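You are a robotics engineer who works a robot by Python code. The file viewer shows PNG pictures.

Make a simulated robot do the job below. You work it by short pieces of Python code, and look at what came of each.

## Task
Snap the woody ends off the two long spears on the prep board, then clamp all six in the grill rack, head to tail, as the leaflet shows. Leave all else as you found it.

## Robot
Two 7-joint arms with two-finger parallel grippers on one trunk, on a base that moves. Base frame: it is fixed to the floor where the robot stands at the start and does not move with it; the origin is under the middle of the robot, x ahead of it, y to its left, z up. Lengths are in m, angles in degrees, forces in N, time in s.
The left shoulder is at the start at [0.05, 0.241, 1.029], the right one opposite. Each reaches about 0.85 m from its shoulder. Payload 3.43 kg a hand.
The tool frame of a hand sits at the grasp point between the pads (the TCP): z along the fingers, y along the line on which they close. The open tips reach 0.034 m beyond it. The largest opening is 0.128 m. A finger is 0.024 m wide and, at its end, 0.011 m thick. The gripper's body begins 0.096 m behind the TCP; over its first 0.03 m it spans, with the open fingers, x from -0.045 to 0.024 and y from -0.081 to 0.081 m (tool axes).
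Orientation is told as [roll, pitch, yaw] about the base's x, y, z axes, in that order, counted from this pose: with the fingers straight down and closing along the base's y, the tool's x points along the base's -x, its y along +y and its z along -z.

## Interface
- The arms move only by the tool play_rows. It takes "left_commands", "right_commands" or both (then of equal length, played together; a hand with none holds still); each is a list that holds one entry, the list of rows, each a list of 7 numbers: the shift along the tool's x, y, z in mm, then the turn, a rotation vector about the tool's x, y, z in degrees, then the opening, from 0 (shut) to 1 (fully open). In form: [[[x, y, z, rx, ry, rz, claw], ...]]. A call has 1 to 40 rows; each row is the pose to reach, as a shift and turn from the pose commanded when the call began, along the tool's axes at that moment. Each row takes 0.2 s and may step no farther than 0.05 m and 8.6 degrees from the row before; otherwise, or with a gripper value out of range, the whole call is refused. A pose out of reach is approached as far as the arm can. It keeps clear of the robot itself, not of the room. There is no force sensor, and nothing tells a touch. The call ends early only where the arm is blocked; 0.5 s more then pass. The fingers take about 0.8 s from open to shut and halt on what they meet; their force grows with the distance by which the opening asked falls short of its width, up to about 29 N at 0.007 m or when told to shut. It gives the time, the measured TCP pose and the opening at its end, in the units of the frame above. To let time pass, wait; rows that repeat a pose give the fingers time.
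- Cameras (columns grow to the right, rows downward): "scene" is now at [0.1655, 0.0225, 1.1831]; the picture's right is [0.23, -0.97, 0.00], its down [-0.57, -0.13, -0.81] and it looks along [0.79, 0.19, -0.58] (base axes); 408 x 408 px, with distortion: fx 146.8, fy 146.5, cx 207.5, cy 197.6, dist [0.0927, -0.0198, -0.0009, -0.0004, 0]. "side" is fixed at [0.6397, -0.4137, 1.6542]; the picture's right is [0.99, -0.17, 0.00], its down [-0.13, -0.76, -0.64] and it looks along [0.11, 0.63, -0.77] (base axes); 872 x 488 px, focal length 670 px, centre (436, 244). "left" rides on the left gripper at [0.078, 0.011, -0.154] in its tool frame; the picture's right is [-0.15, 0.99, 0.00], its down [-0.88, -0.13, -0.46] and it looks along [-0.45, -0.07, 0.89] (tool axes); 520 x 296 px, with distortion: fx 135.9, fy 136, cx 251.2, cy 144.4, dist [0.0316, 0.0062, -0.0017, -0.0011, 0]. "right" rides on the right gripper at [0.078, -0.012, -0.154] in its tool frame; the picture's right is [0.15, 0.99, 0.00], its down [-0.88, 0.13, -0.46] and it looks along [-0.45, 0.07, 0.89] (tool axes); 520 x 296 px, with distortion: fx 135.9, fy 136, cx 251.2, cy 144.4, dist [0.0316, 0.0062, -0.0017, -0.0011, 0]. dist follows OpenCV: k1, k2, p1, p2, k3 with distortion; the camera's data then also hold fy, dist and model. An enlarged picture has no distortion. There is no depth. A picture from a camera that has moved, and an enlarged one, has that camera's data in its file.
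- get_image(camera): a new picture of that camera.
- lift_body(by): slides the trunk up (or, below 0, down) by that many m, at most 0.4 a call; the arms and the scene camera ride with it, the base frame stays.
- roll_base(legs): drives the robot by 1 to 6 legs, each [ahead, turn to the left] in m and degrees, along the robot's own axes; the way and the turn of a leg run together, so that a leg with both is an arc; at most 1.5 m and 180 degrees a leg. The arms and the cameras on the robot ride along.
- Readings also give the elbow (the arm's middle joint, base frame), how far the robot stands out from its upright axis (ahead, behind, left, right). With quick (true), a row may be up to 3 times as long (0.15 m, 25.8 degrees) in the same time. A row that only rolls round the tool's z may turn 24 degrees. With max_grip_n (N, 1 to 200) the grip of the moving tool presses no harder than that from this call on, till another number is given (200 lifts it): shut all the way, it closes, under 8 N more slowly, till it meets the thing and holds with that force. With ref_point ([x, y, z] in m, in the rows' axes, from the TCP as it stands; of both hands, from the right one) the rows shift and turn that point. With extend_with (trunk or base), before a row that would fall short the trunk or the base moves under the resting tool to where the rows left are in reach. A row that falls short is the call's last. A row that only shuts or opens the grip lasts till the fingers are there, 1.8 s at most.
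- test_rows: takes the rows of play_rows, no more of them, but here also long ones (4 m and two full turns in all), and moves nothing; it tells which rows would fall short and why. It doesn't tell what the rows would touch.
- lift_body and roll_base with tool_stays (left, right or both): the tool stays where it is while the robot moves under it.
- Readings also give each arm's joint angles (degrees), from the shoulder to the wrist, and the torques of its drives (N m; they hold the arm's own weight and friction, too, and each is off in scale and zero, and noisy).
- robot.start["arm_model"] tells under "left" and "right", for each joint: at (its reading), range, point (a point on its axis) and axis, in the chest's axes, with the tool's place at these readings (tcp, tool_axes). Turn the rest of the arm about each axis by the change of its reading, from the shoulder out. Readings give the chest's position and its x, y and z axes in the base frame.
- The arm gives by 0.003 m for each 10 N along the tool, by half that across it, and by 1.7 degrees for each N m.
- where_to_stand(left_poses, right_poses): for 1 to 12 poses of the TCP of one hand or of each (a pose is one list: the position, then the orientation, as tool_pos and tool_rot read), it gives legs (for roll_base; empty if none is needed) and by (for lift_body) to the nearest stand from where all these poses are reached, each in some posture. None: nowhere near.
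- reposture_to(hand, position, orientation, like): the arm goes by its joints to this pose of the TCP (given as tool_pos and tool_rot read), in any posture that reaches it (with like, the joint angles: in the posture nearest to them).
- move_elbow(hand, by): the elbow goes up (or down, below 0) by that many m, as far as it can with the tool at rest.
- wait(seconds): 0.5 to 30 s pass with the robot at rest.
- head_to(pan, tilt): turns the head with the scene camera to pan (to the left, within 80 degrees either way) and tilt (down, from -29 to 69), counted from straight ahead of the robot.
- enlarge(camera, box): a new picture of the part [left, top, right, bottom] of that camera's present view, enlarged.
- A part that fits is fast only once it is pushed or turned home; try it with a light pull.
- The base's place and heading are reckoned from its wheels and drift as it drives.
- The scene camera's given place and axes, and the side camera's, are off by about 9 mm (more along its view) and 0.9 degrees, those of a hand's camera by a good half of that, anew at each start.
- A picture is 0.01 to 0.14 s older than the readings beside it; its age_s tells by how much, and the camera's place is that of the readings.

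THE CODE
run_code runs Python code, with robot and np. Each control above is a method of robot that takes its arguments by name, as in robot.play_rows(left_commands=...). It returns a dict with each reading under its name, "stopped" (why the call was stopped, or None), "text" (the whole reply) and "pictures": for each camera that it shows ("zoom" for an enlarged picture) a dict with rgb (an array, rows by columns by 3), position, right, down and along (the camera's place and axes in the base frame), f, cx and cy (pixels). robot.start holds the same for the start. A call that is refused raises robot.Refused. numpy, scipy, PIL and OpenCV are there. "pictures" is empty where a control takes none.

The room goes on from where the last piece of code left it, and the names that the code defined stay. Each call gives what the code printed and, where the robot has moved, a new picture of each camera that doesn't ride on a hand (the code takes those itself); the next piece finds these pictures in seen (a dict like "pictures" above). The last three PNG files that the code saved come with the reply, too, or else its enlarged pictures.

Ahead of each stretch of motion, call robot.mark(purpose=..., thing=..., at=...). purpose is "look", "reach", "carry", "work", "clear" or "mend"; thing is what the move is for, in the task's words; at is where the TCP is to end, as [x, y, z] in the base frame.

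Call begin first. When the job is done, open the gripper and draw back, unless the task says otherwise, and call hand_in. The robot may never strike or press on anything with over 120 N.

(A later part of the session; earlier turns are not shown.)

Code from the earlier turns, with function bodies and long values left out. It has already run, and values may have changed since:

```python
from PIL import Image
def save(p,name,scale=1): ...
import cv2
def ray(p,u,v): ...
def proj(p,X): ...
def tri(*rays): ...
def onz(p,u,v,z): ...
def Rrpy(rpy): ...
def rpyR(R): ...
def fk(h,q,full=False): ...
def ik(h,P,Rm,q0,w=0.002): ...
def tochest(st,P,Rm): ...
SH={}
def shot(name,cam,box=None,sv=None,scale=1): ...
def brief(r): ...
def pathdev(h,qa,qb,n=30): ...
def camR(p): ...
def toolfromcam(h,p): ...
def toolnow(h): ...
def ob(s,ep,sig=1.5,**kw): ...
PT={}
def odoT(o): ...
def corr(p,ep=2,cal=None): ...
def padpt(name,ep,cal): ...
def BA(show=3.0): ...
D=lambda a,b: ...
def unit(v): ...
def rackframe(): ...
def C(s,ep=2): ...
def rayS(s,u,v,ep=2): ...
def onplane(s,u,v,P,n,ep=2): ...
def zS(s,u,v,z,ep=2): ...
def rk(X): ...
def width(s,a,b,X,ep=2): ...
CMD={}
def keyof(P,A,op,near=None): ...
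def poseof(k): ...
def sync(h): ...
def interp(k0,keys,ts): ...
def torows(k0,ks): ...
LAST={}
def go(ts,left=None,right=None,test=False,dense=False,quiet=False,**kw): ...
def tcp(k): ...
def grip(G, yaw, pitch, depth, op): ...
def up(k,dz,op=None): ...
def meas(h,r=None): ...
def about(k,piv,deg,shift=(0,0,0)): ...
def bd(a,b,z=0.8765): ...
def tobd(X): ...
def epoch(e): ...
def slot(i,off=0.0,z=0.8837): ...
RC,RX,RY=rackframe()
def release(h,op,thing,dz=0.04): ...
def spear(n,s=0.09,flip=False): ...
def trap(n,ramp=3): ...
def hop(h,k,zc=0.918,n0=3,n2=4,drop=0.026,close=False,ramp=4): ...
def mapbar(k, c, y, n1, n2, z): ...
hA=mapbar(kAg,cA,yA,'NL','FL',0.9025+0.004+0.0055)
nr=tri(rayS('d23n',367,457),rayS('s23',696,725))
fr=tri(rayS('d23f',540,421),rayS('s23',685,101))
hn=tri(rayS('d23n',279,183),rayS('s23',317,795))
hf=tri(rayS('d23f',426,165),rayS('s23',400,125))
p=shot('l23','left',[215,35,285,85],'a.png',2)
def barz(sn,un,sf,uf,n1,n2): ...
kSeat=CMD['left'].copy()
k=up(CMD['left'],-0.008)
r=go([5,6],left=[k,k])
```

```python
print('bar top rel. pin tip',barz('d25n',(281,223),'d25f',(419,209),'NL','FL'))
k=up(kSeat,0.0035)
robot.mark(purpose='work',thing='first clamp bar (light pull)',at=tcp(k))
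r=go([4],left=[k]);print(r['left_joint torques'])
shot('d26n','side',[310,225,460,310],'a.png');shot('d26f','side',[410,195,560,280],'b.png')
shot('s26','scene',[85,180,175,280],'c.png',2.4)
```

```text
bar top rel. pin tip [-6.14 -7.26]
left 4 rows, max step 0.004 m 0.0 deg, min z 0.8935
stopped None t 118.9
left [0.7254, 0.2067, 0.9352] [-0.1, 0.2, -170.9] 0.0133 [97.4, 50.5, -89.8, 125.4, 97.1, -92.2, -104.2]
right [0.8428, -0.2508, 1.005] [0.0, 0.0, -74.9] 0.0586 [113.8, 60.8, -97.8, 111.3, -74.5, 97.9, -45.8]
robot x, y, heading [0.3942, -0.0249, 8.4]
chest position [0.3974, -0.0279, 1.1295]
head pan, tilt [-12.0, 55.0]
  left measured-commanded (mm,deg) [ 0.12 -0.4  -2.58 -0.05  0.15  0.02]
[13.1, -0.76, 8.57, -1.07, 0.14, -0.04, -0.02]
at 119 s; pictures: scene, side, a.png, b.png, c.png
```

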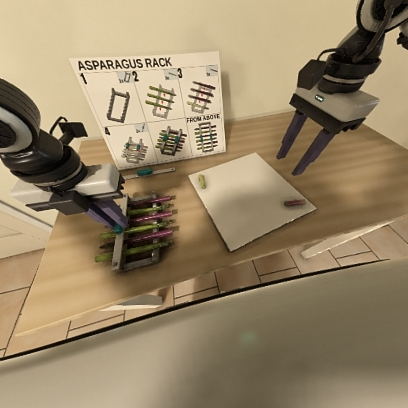

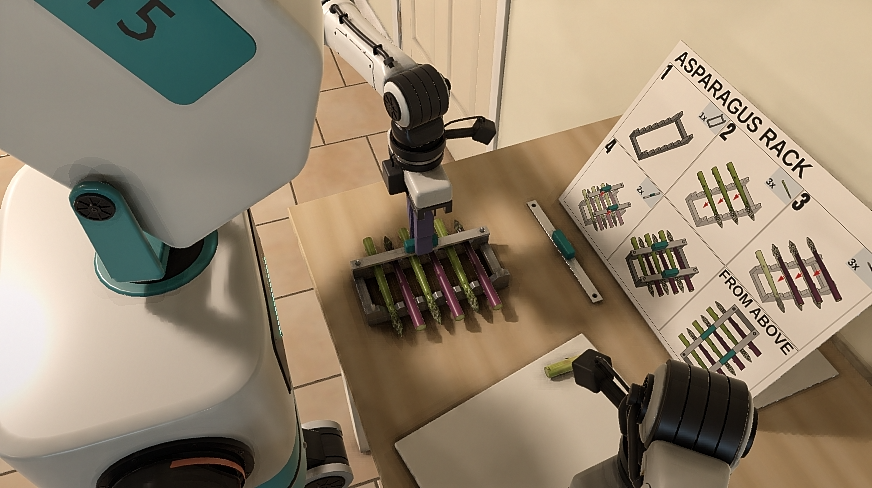

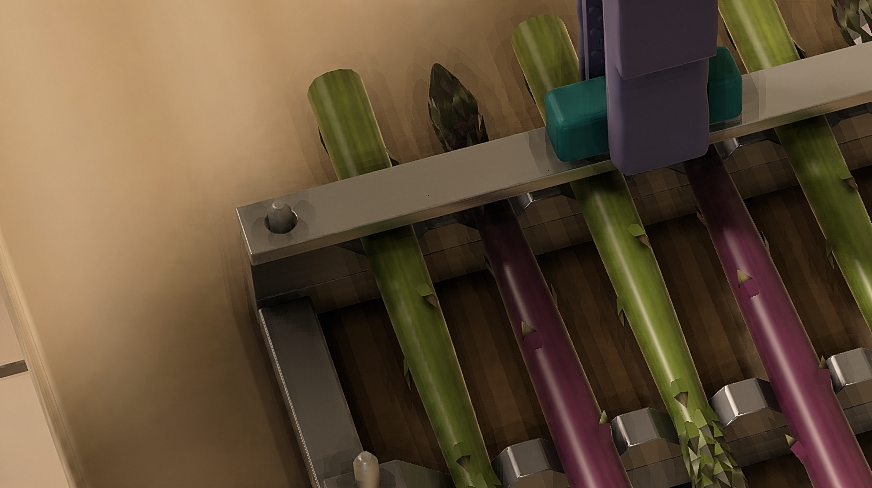

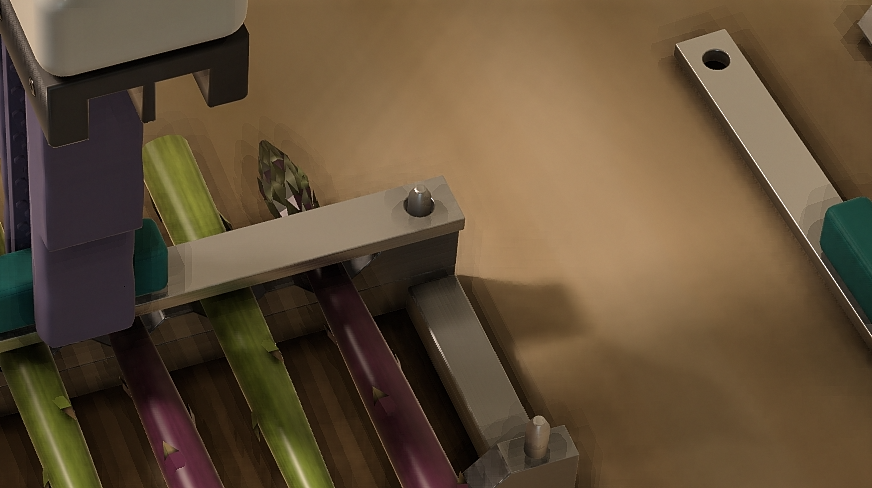

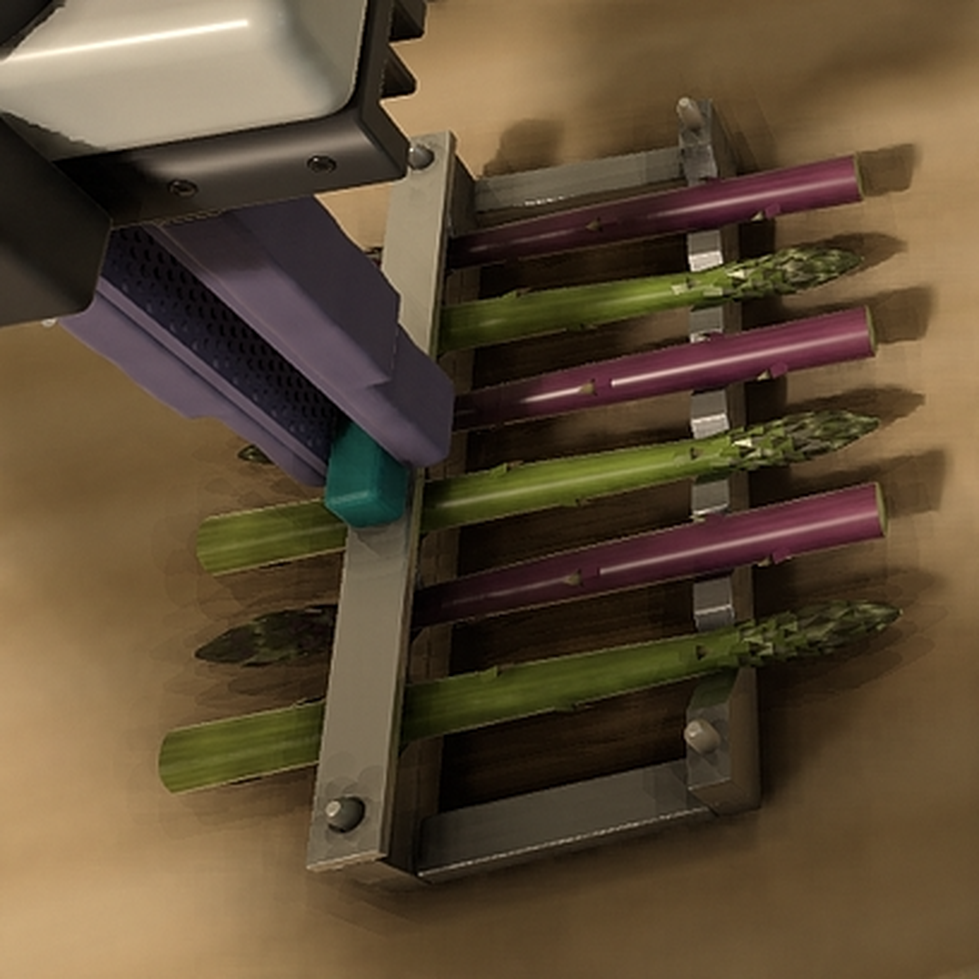

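```python
k=up(kSeat,-0.0005)
robot.mark(purpose='clear',thing='first clamp bar',at=tcp(up(k,0.03)))
go([2,3],left=[k,up(k,0,0.036)],quiet=True)
Bc=(PT['Bl']+PT['Br'])/2;bx=unit(PT['Br']-PT['Bl']);yawB=np.degrees(np.arctan2(bx[1],bx[0]));print(Bc,yawB)
kB=np.r_[Bc[0]+0.0005,Bc[1],0.8682,-0.15,-0.1,yawB,0.036]
ks=hop('left',kB,zc=0.93,close=True,drop=0.03)
t=go(None,left=ks,dense=True,test=True)
assert 'every row is in reach' in t['text']
robot.mark(purpose='reach',thing='second clamp bar',at=tcp(kB))
r=go(None,left=ks,dense=True)
shot('l27','left',[190,20,320,195],'a.png',2)
shot('d27','side',[480,190,690,310],'b.png')
shot('s27','scene',[80,160,190,280],'c.png',2.4)
```

```text
stopped None t 120.0
left [0.7271, 0.2068, 0.9346] [0.0, 0.1, -171.0] 0.0365 [97.2, 50.5, -89.7, 125.1, 96.9, -92.0, -104.6]
right [0.8424, -0.2509, 1.0048] [0.0, 0.0, -74.9] 0.0586 [113.7, 60.9, -97.8, 111.4, -74.6, 97.9, -45.8]
robot x, y, heading [0.3942, -0.0249, 8.4]
chest position [0.397, -0.028, 1.1298]
head pan, tilt [-12.0, 55.0]
  left measured-commanded (mm,deg) [ 0.34  0.56  0.97  0.07  0.18 -0.11]
[0.9403 0.1924 0.8648] -77.97434432685561
left 24 rows, max step 0.018 m 7.7 deg, min z 0.8682
every row is in reach
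left 24 rows, max step 0.018 m 7.7 deg, min z 0.8682
stopped None t 125.6
left [0.9411, 0.1939, 0.9031] [0.2, -0.4, -77.9] 0.0131 [93.6, 21.8, -95.0, 67.1, 94.5, -87.6, -41.4]
right [0.8424, -0.2508, 1.0048] [0.0, 0.0, -74.9] 0.0586 [113.5, 60.9, -97.9, 111.5, -74.7, 97.7, -45.8]
robot x, y, heading [0.3942, -0.0249, 8.5]
chest position [0.3962, -0.028, 1.1317]
head pan, tilt [-12.0, 55.0]
  left measured-commanded (mm,deg) [ 4.21 -0.1   0.91  0.48 -0.28 -0.01]
at 126 s; pictures: scene, side, a.png, b.png, c.png
```

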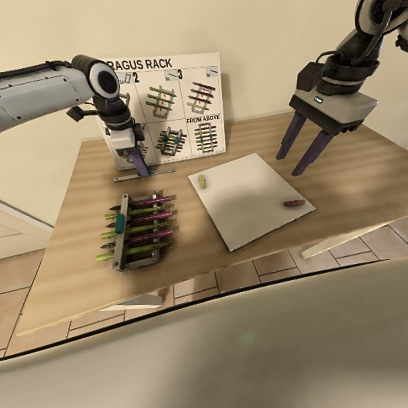

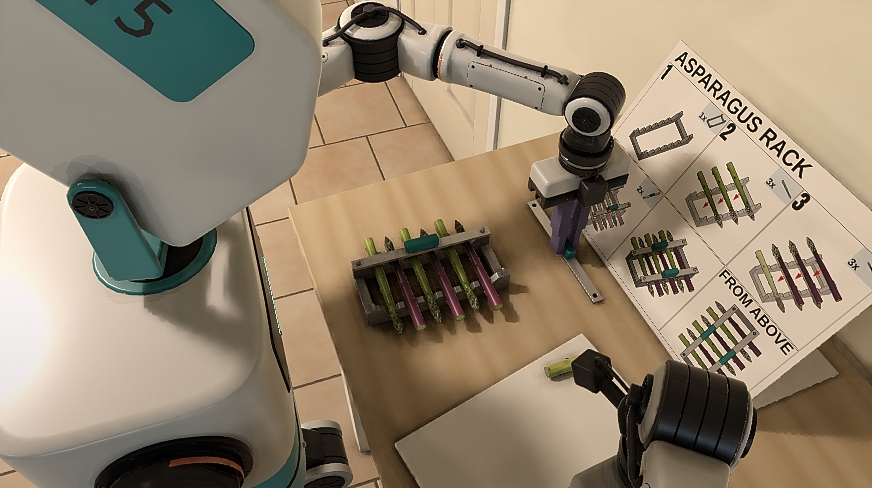

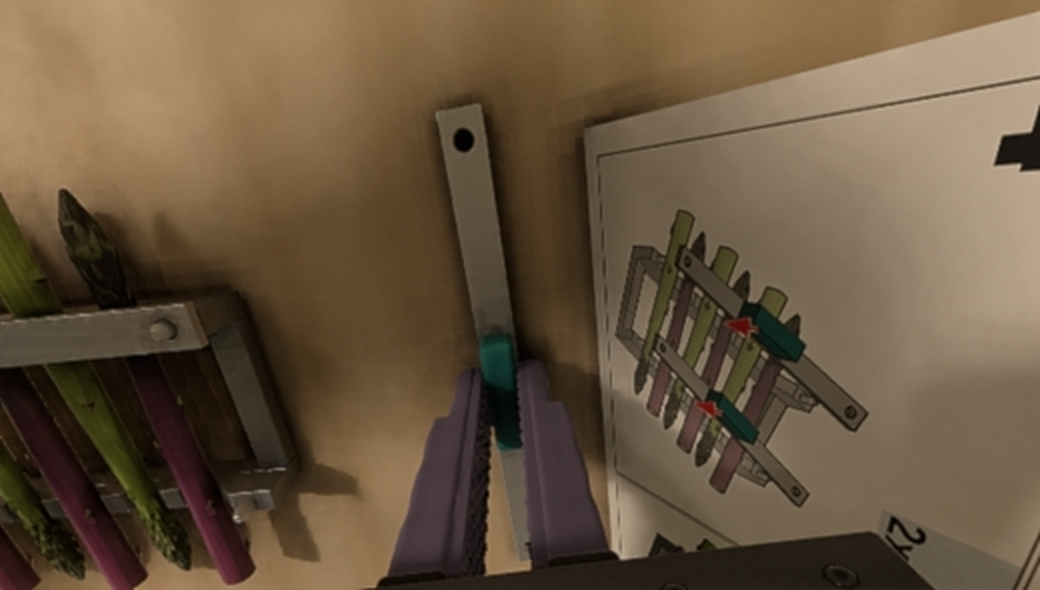

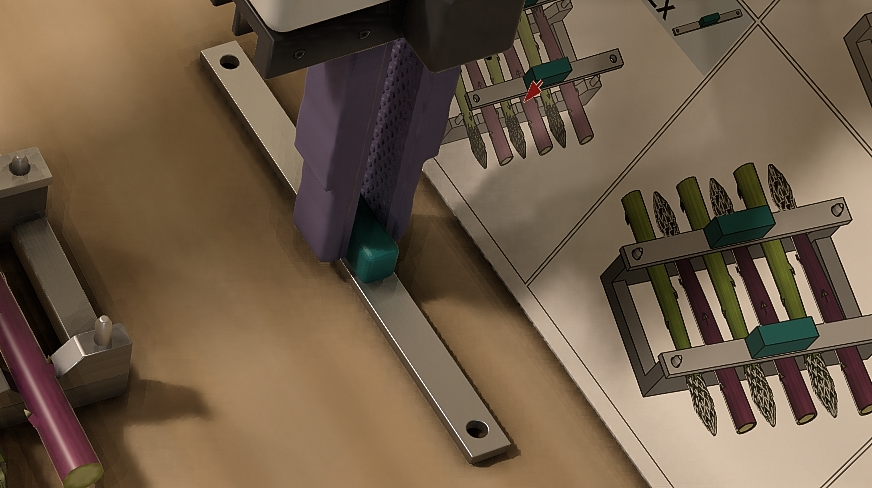

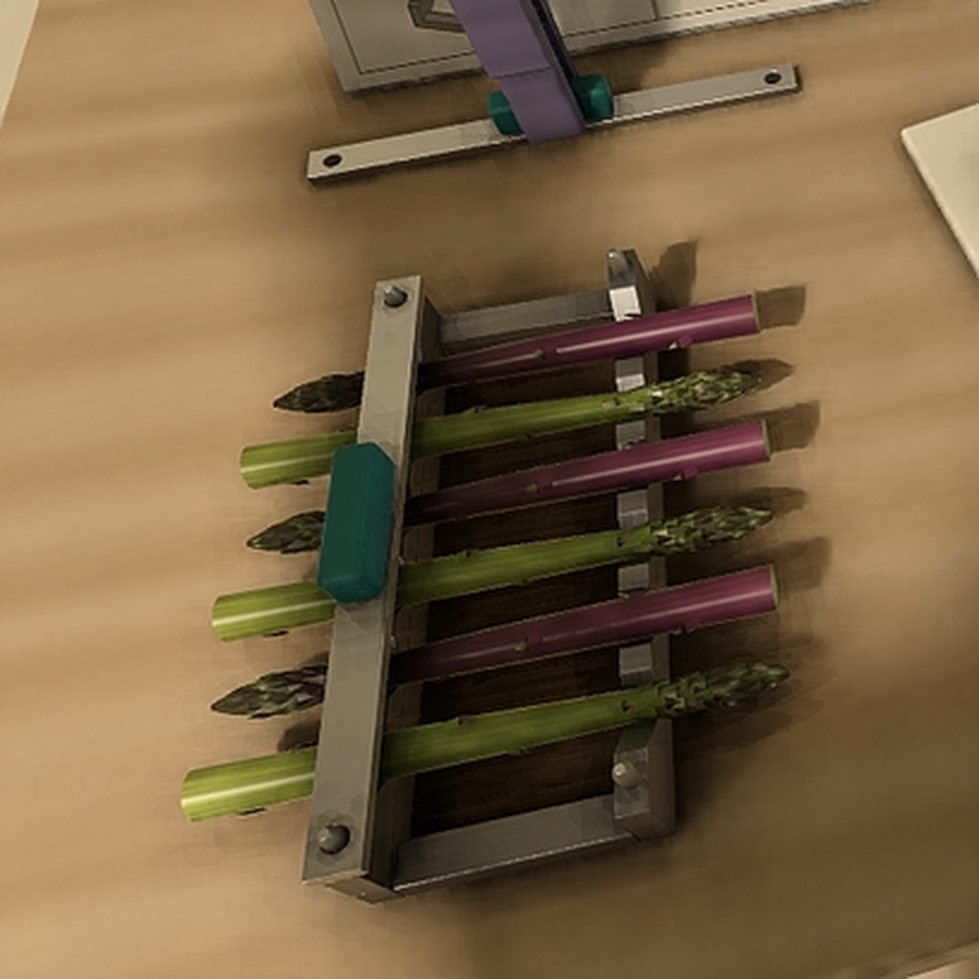

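```python
shot('d27r','side',[320,225,530,345])
hB=hA.copy();hB[:2]+=((PT['NR']+PT['FR'])/2-(PT['NL']+PT['FL'])/2)[:2];hB[2]+=0.0012;hB[4]=-0.3;hB[3]=-0.1
ks=hop('left',hB,zc=0.936,n0=4,n2=3,drop=0.012)
print(np.c_[(ks[:,:3]-RC)@RX,(ks[:,:3]-RC)@RY,ks[:,2],ks[:,5]])
t=go(None,left=ks,dense=True,test=True)
assert 'every row is in reach' in t['text']
robot.mark(purpose='carry',thing='second clamp bar to the rack',at=tcp(hB))
r=go(None,left=ks,dense=True);print(r['left_joint torques'])
shot('d28n','side',[315,250,465,335],'a.png');shot('d28f','side',[415,215,565,300],'b.png')
shot('s28','scene',[100,180,190,280],'c.png',2.4)
p=shot('l28','left',[215,35,285,85],None,2)
```

```text
[[   0.2105   -0.0077    0.8805  -77.9743]
 [   0.2105   -0.0077    0.9006  -77.9743]
 [   0.2105   -0.0077    0.92    -77.9743]
 [   0.2105   -0.0077    0.93    -77.9743]
 [   0.2098   -0.0078    0.9322  -78.2688]
 [   0.2044   -0.0086    0.9339  -80.6571]
 [   0.1923   -0.0105    0.9351  -86.0065]
 [   0.1754   -0.0131    0.9358  -93.4496]
 [   0.1579   -0.0159    0.936  -101.1872]
 [   0.1404   -0.0186    0.936  -108.9249]
 [   0.1229   -0.0213    0.936  -116.6625]
 [   0.1054   -0.024     0.936  -124.4001]
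 [   0.0878   -0.0268    0.936  -132.1377]
 [   0.0703   -0.0295    0.936  -139.8754]
 [   0.0528   -0.0322    0.936  -147.613 ]
 [   0.0353   -0.035     0.936  -155.3506]
 [   0.0184   -0.0376    0.9354 -162.7938]
 [   0.0063   -0.0395    0.9337 -168.1431]
 [   0.0009   -0.0403    0.9314 -170.5314]
 [   0.0002   -0.0404    0.9288 -170.8259]
 [   0.0002   -0.0404    0.9246 -170.8259]
 [   0.0002   -0.0404    0.9194 -170.8259]
 [   0.0002   -0.0404    0.9168 -170.8259]]
left 23 rows, max step 0.020 m 7.7 deg, min z 0.8805
every row is in reach
left 23 rows, max step 0.020 m 7.7 deg, min z 0.8805
stopped None t 130.5
left [0.7396, 0.1278, 0.9508] [0.2, -0.1, -170.8] 0.0131 [97.8, 34.5, -87.0, 118.7, 99.4, -93.2, -94.6]
right [0.8425, -0.2508, 1.0048] [0.0, 0.0, -74.9] 0.0586 [113.7, 60.9, -97.9, 111.4, -74.6, 97.8, -45.8]
robot x, y, heading [0.3942, -0.0249, 8.5]
chest position [0.3985, -0.0272, 1.1296]
head pan, tilt [-12.0, 55.0]
  left measured-commanded (mm,deg) [-1.61  0.03  0.1   0.18  0.08  0.08]
[11.4, 0.18, 6.81, -0.61, -0.07, 0.06, 0.02]
at 131 s; pictures: scene, side, a.png, b.png, c.png
```

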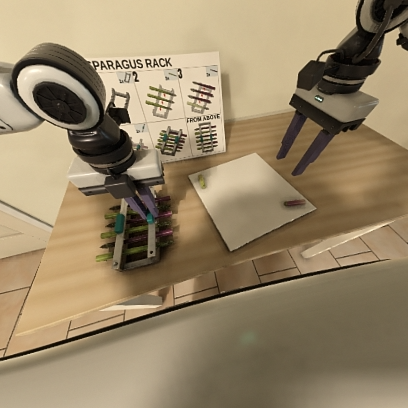

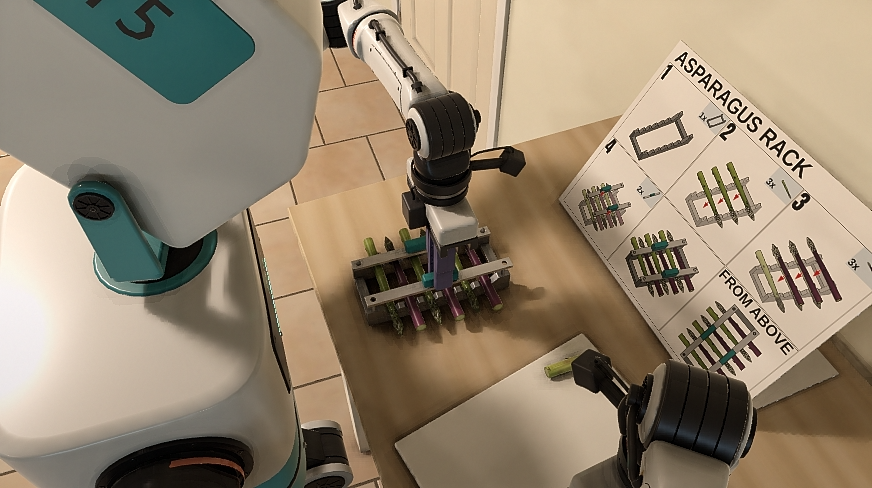

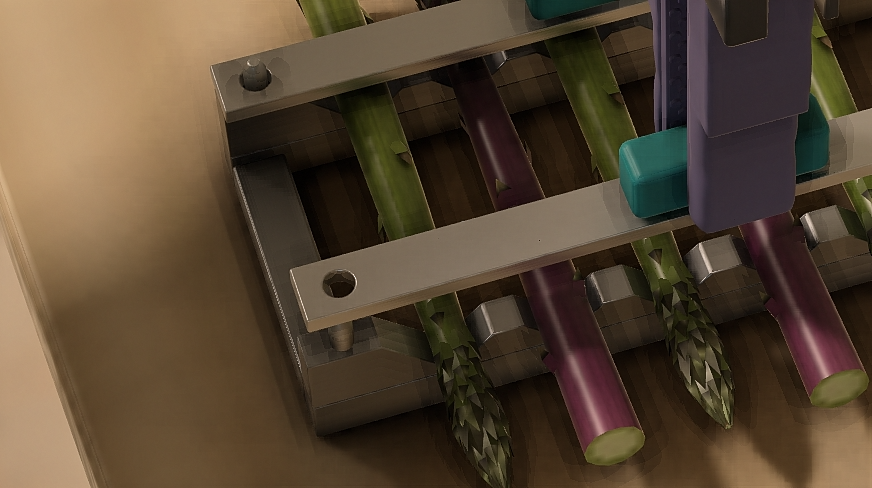

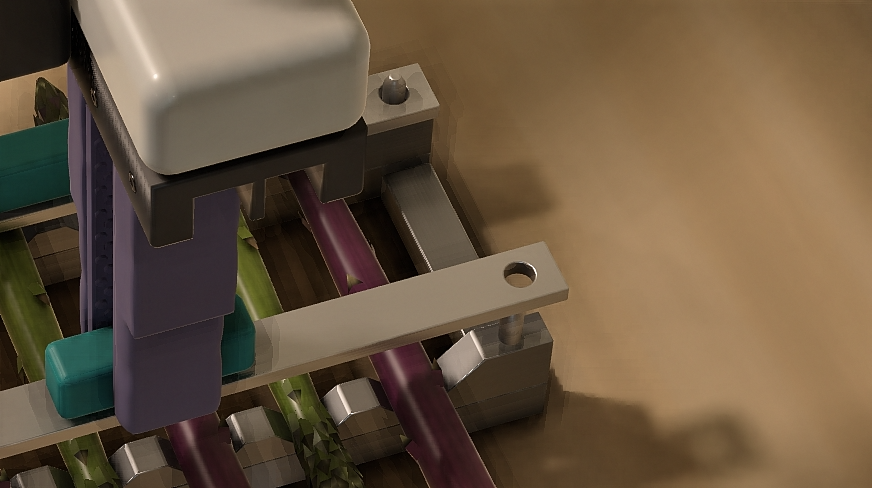

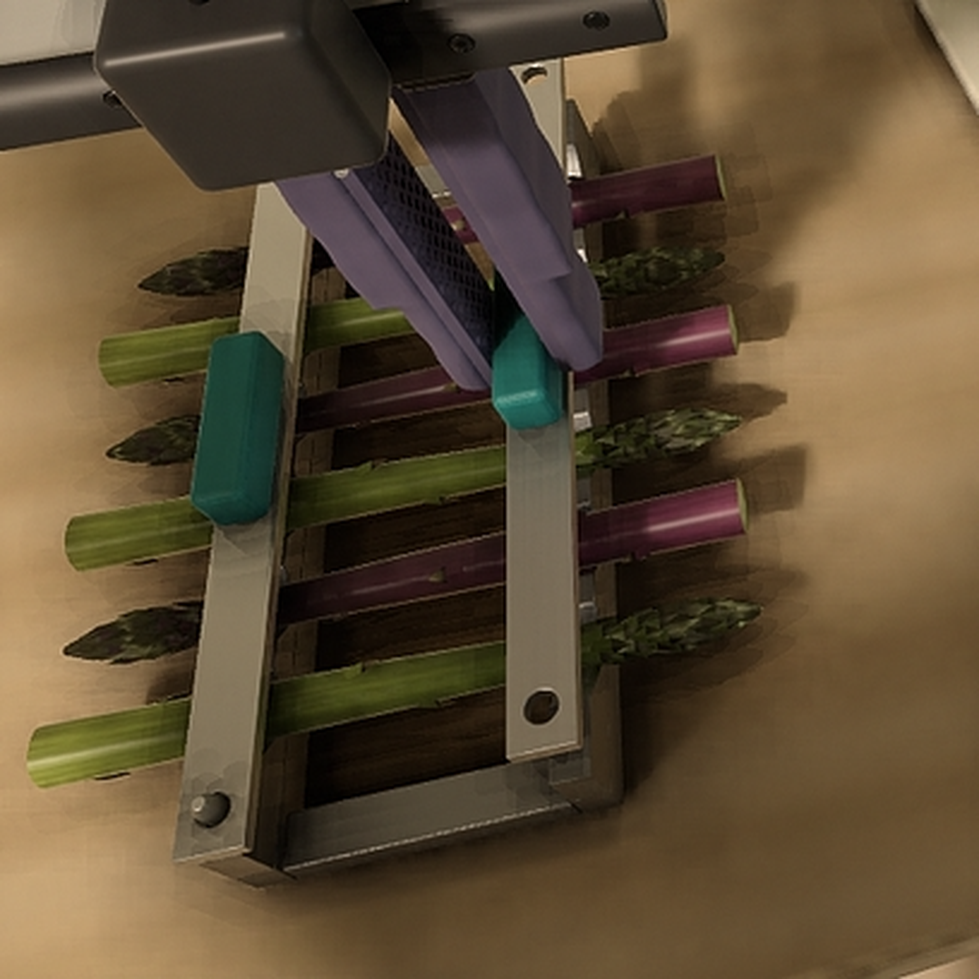

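```python
nl=tri(rayS('d28n',253,61),rayS('s28',199,803));print('NL now',(rk(nl[0])-rk(PT['NL']))*1000,nl[1])
hn=tri(rayS('d28n',339,283),rayS('s28',541,706));hf=tri(rayS('d28f',519,274),rayS('s28',534,74))
print('near hole-pin',(rk(hn[0])-rk(PT['NR']))*1000,hn[1],'far',(rk(hf[0])-rk(PT['FR']))*1000,hf[1],np.linalg.norm(hn[0]-hf[0]))
print('FL now',(rk(zS('d28f',394,76,PT['FL'][2]))-rk(PT['FL']))*1000,'before',(rk(zS('d1_rackF',422,76,PT['FL'][2],1))-rk(PT['FL']))*1000)
print('NL now',(rk(zS('d28n',253,61,PT['NL'][2]))-rk(PT['NL']))*1000,'before',(rk(zS('d1_rackN',224,93,PT['NL'][2],1))-rk(PT['NL']))*1000)
save(SH['l28'],'a.png',2)
```

```text
NL now [ 0.0456 -0.4551  1.4966] [5.7246658239359084e-05, 5.7246658239480494e-05]
near hole-pin [ 0.5541 -0.3159 12.3686] [7.438382199433342e-05, 7.438382199413451e-05] far [ 0.6893 -0.5064 12.9346] [0.00010379464539335286, 0.00010379464539327779] 0.1909536619014097
FL now [ 0.554  -0.2144  0.    ] before [ 0.3824 -0.155   0.    ]
NL now [0.2591 0.787  0.    ] before [-0.0783 -0.2045  0.    ]
at 131 s; pictures: a.png
```

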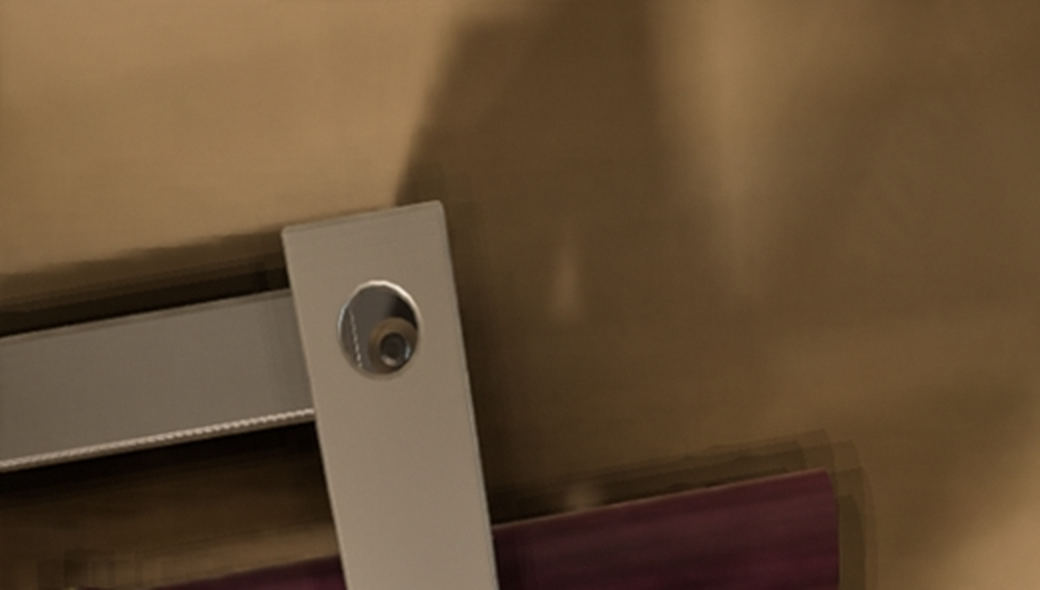

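```python
c=CMD['left'].copy();c[:2]+=-RX[:2]*0.0004-RY[:2]*0.0004
k=up(c,-0.0165)
robot.mark(purpose='carry',thing='second clamp bar onto the pins',at=tcp(k))
r=go([2,6],left=[up(c,-0.004),k]);print(r['left_joint torques'])
shot('d29n','side',[315,250,465,335],'a.png');shot('d29f','side',[415,215,565,300],'b.png')
```

```text
left 6 rows, max step 0.004 m 0.0 deg, min z 0.9003
stopped None t 132.2
left [0.7371, 0.1276, 0.9349] [0.2, -0.2, -170.8] 0.0131 [96.0, 34.6, -88.3, 119.3, 97.0, -91.9, -94.3]
right [0.8425, -0.2508, 1.0048] [0.0, 0.0, -74.9] 0.0586 [113.7, 60.9, -97.9, 111.4, -74.6, 97.8, -45.8]
robot x, y, heading [0.3942, -0.0249, 8.5]
chest position [0.3985, -0.0272, 1.1296]
head pan, tilt [-12.0, 55.0]
  left measured-commanded (mm,deg) [-2.1  -0.1  -0.49  0.21  0.07 -0.01]
[11.36, 0.32, 6.92, -0.4, -0.08, 0.05, -0.05]
at 132 s; pictures: scene, side, a.png, b.png
```

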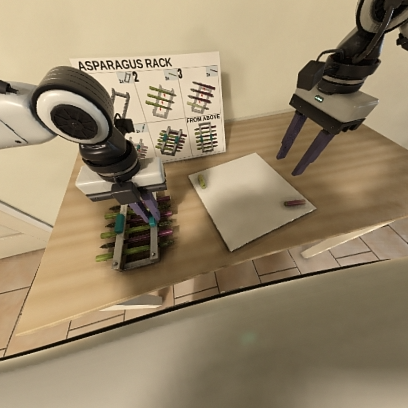

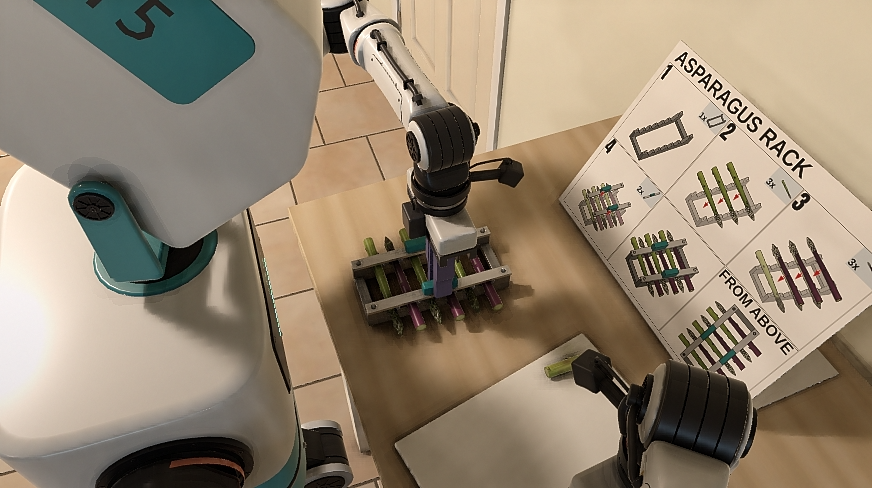

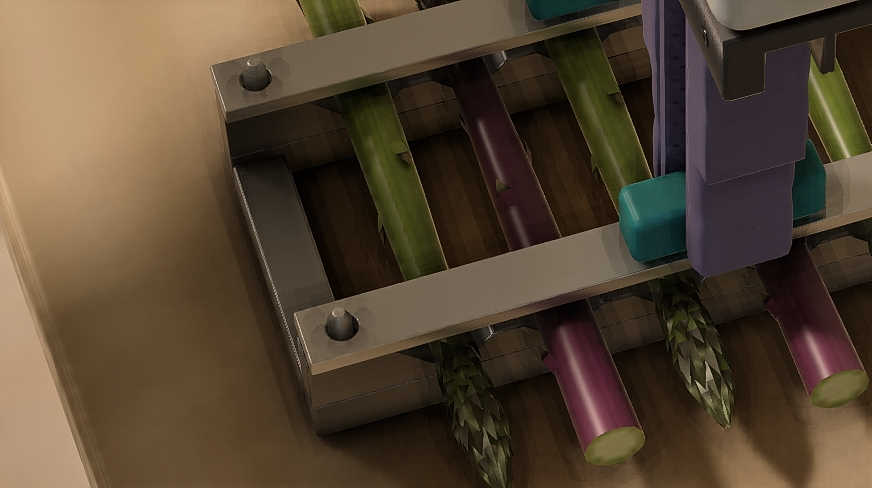

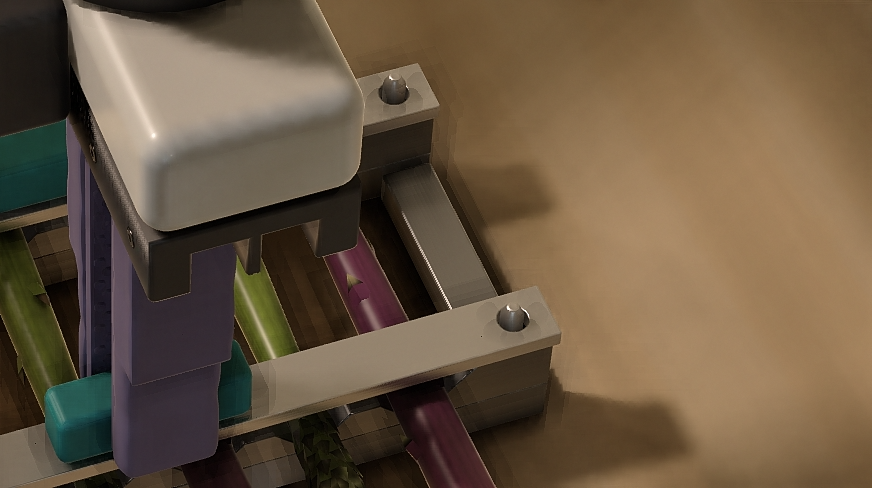

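```python
print('bar top rel. pin tip',barz('d29n',(342,327),'d29f',(513,319),'NR','FR'))
kSeat=CMD['left'].copy()
k=up(kSeat,-0.0092)
robot.mark(purpose='work',thing='second clamp bar',at=tcp(k))
r=go([5,6],left=[k,k]);print(r['left_joint torques'])
shot('d30n','side',[315,250,465,335]);shot('d30f','side',[415,215,565,300])
k=up(kSeat,0.003)
robot.mark(purpose='work',thing='second clamp bar (light pull)',at=tcp(k))
r=go([4],left=[k]);print(r['left_joint torques'])
shot('d31n','side',[315,250,465,335]);shot('d31f','side',[415,215,565,300])
def strip(names,box,f=3):
    return np.hstack([cv2.resize(np.asarray(SH[n]['rgb'])[box[1]:box[3],box[0]:box[2]],None,fx=f,fy=f,interpolation=cv2.INTER_CUBIC) for n in names])
Image.fromarray(strip(['d29n','d30n','d31n'],(280,280,400,450))).save('a.png')
Image.fromarray(strip(['d29f','d30f','d31f'],(460,270,580,440))).save('b.png')
```

```text
bar top rel. pin tip [-6.07 -6.  ]
left 6 rows, max step 0.003 m 0.0 deg, min z 0.8911
stopped None t 133.4
left [0.7373, 0.128, 0.9338] [0.2, -0.2, -170.8] 0.013 [95.6, 34.7, -88.3, 119.3, 96.6, -91.8, -94.4]
right [0.8411, -0.2509, 1.0036] [0.0, 0.0, -74.9] 0.0586 [113.6, 60.9, -97.9, 111.4, -74.6, 97.8, -45.8]
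robot x, y, heading [0.3942, -0.0249, 8.5]
chest position [0.3964, -0.0286, 1.13]
head pan, tilt [-12.0, 55.0]
  left measured-commanded (mm,deg) [-1.1  -0.1   8.57  0.36  0.14  0.05]
[6.96, -0.98, 2.08, 0.05, -0.36, 0.61, 0.02]
left 4 rows, max step 0.004 m 0.0 deg, min z 0.8936
stopped None t 134.5
left [0.7374, 0.1279, 0.935] [0.5, -0.2, -170.8] 0.0131 [96.4, 34.8, -89.0, 119.6, 97.1, -91.0, -94.3]
right [0.8428, -0.2491, 1.0057] [-0.1, 0.0, -74.9] 0.0586 [113.6, 60.9, -97.9, 111.5, -74.7, 97.7, -45.8]
robot x, y, heading [0.3942, -0.0249, 8.5]
chest position [0.3974, -0.0268, 1.1309]
head pan, tilt [-12.0, 55.0]
  left measured-commanded (mm,deg) [-1.08  0.41 -3.    0.55  0.03  0.06]
[14.16, -0.1, 9.51, -0.65, -0.02, 0.1, 0.01]
at 135 s; pictures: scene, side, a.png, b.png
```

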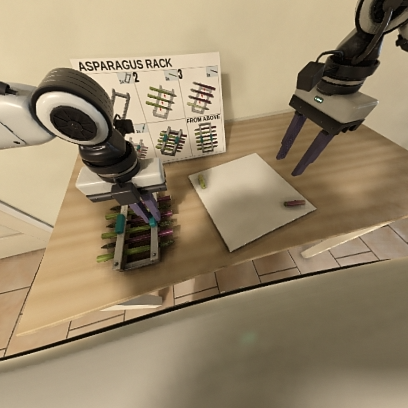

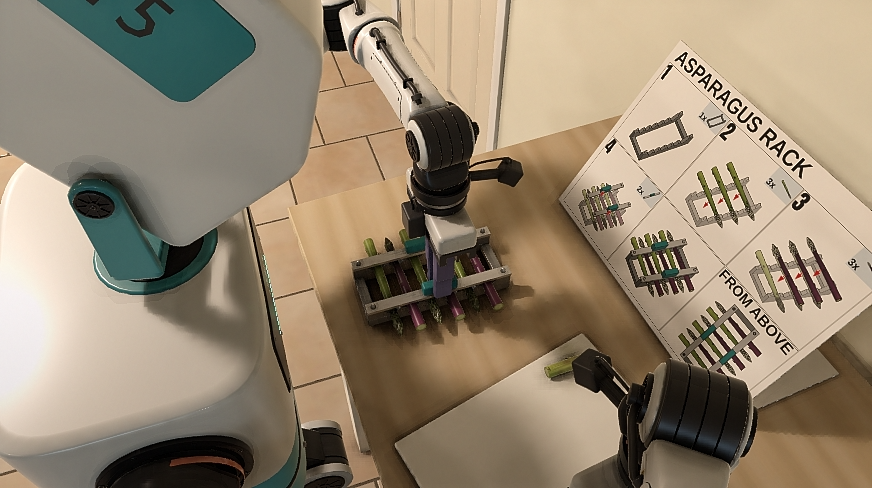

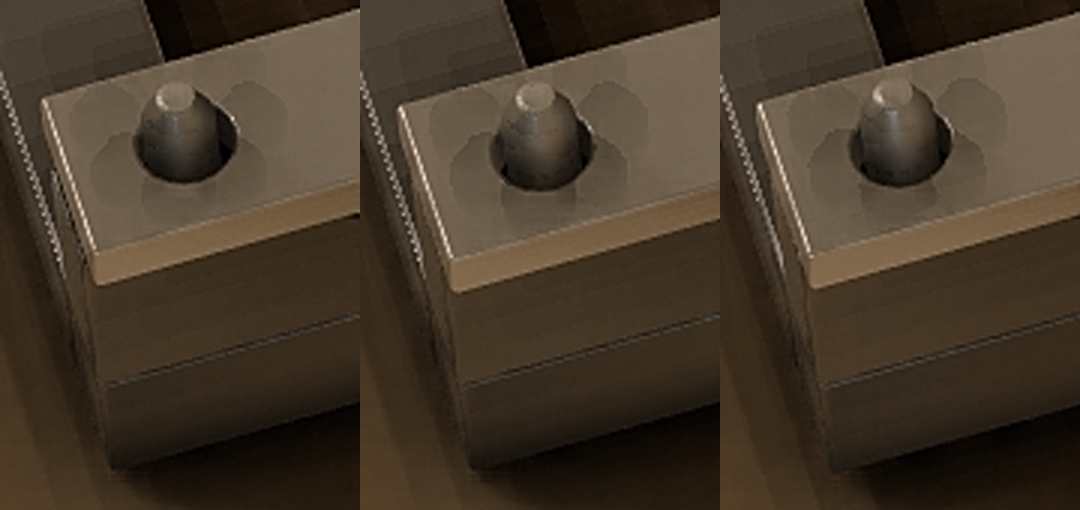

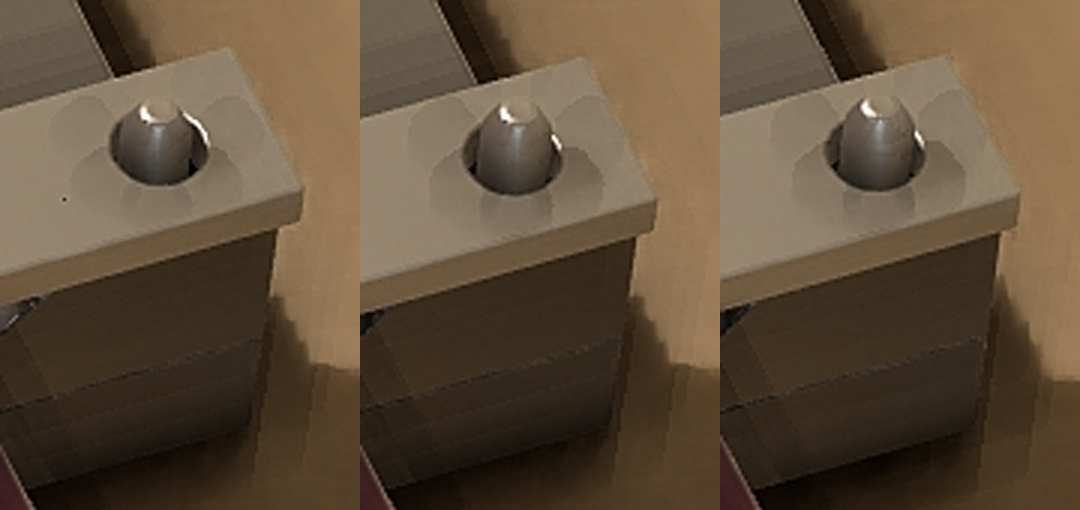

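```python
k=up(kSeat,-0.0008)
endL=np.r_[0.76,0.34,1.0,0,0,-160,0.06]
robot.mark(purpose='clear',thing='second clamp bar',at=tcp(endL))
go([2,3],left=[k,up(k,0,0.036)],quiet=True)
go([4,14],left=[up(CMD['left'],0.05),endL])
shot('d32','side',[325,205,545,345],'a.png')
shot('s32','scene',[85,180,195,285],'b.png',2.4)
shot('s32b','scene',[180,140,325,260],'c.png',2.4)
```

```text
stopped None t 135.6
left [0.738, 0.1267, 0.935] [0.1, -0.1, -170.8] 0.0364 [96.4, 34.5, -89.0, 119.3, 97.0, -91.2, -94.2]
right [0.8424, -0.2494, 1.0056] [0.0, 0.0, -74.9] 0.0586 [113.5, 60.9, -97.9, 111.5, -74.7, 97.6, -45.8]
robot x, y, heading [0.3942, -0.0249, 8.5]
chest position [0.3969, -0.0271, 1.1312]
head pan, tilt [-12.0, 55.0]
  left measured-commanded (mm,deg) [-0.46 -0.38  1.    0.43  0.11  0.08]
left 14 rows, max step 0.032 m 1.6 deg, min z 0.9084
stopped None t 139.1
left [0.7594, 0.3407, 1.0348] [0.4, 0.1, -159.9] 0.0603 [104.3, 62.5, -81.4, 107.0, 103.2, -107.8, -121.2]
right [0.8424, -0.2494, 1.0057] [0.0, 0.0, -74.9] 0.0586 [113.6, 60.9, -97.9, 111.5, -74.7, 97.8, -45.8]
robot x, y, heading [0.3942, -0.0249, 8.5]
chest position [0.3972, -0.0278, 1.1296]
head pan, tilt [-12.0, 55.0]
  left measured-commanded (mm,deg) [-1.92 -1.38  1.04  0.4  -0.05  0.21]
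at 139 s; pictures: scene, side, a.png, b.png, c.png
```

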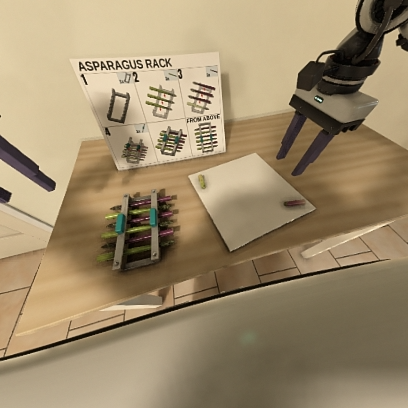

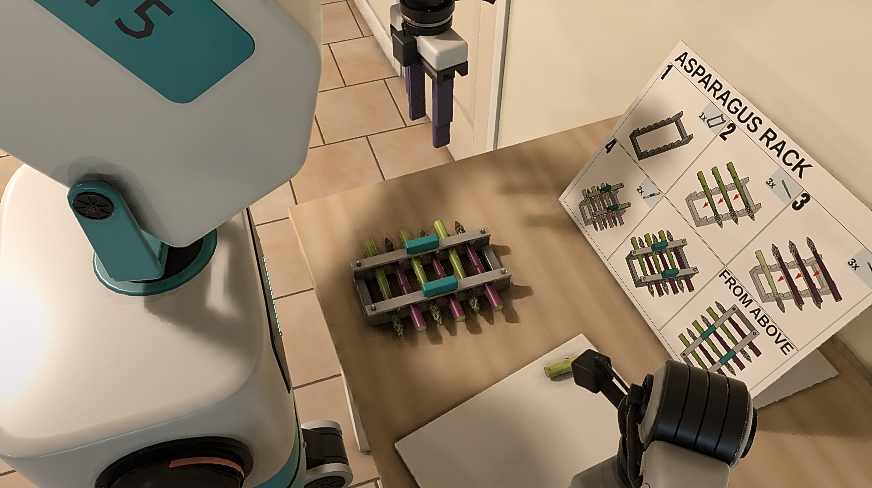

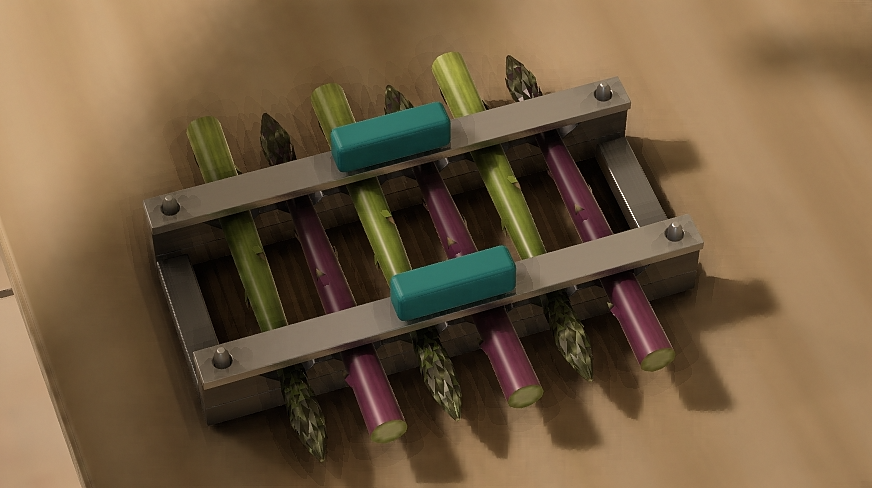

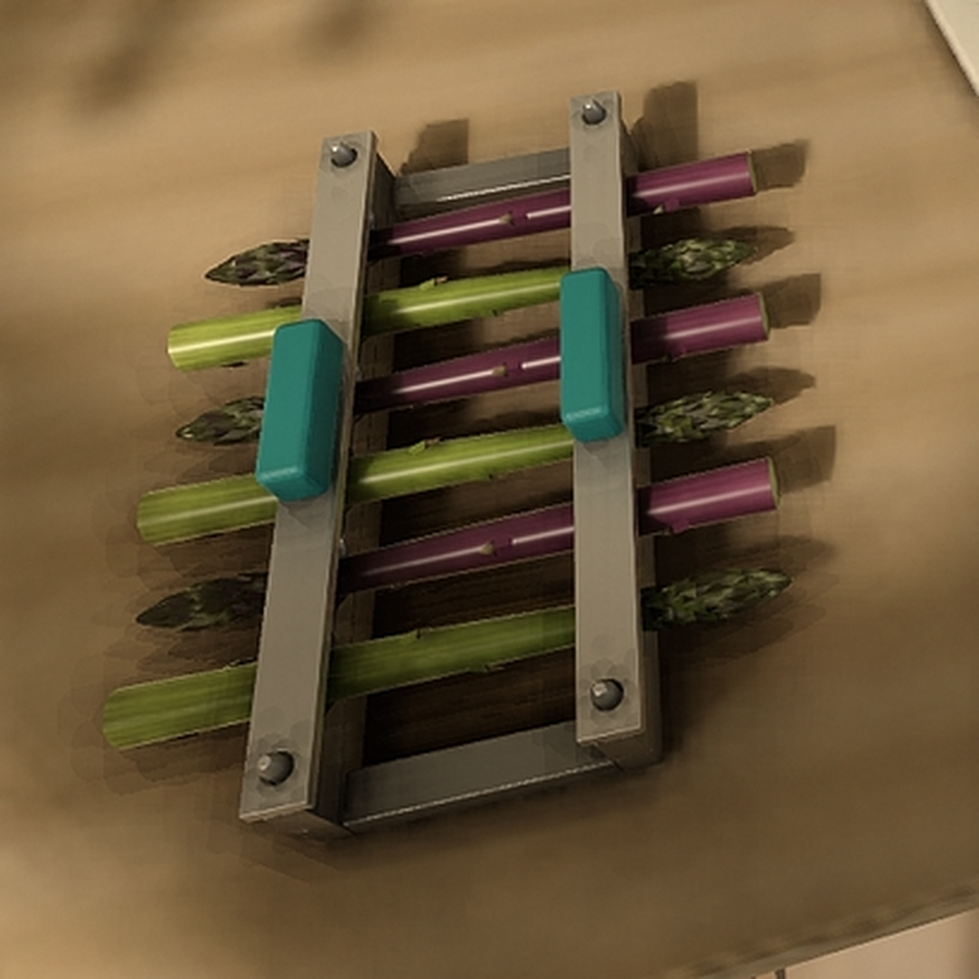

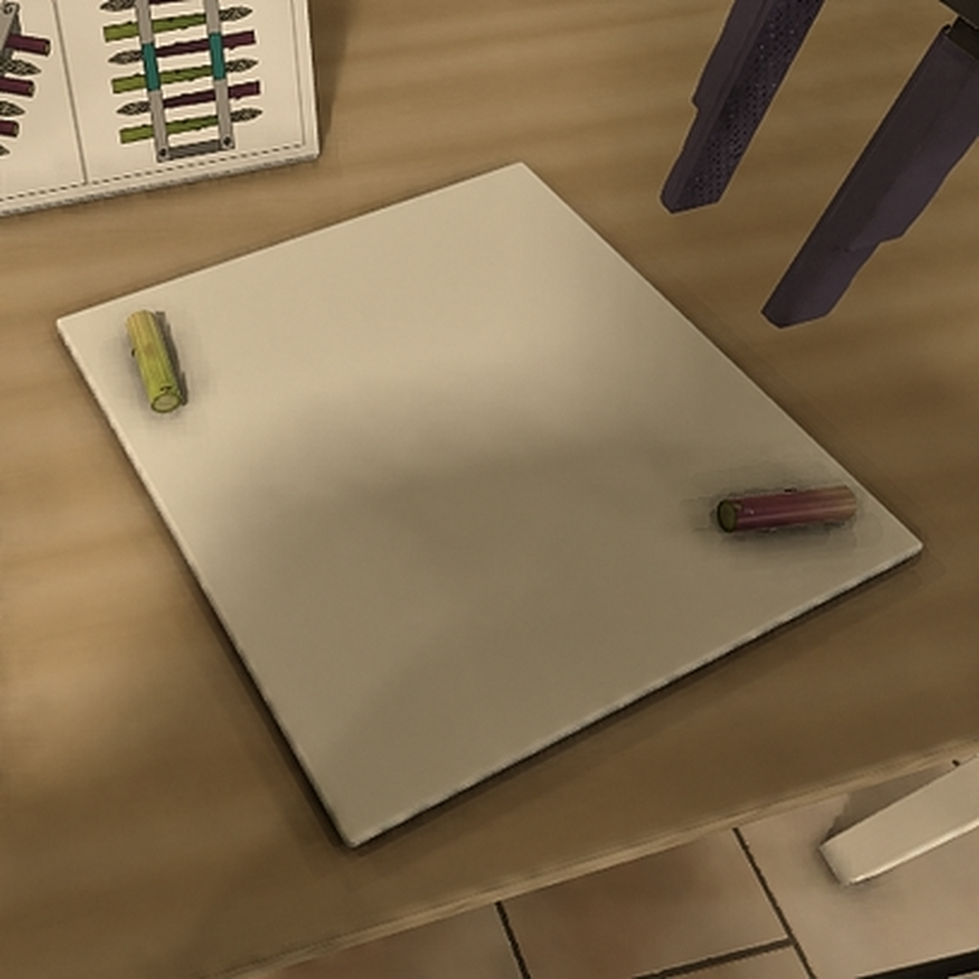

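Request:
hand_in()

```text
Handed in.
```

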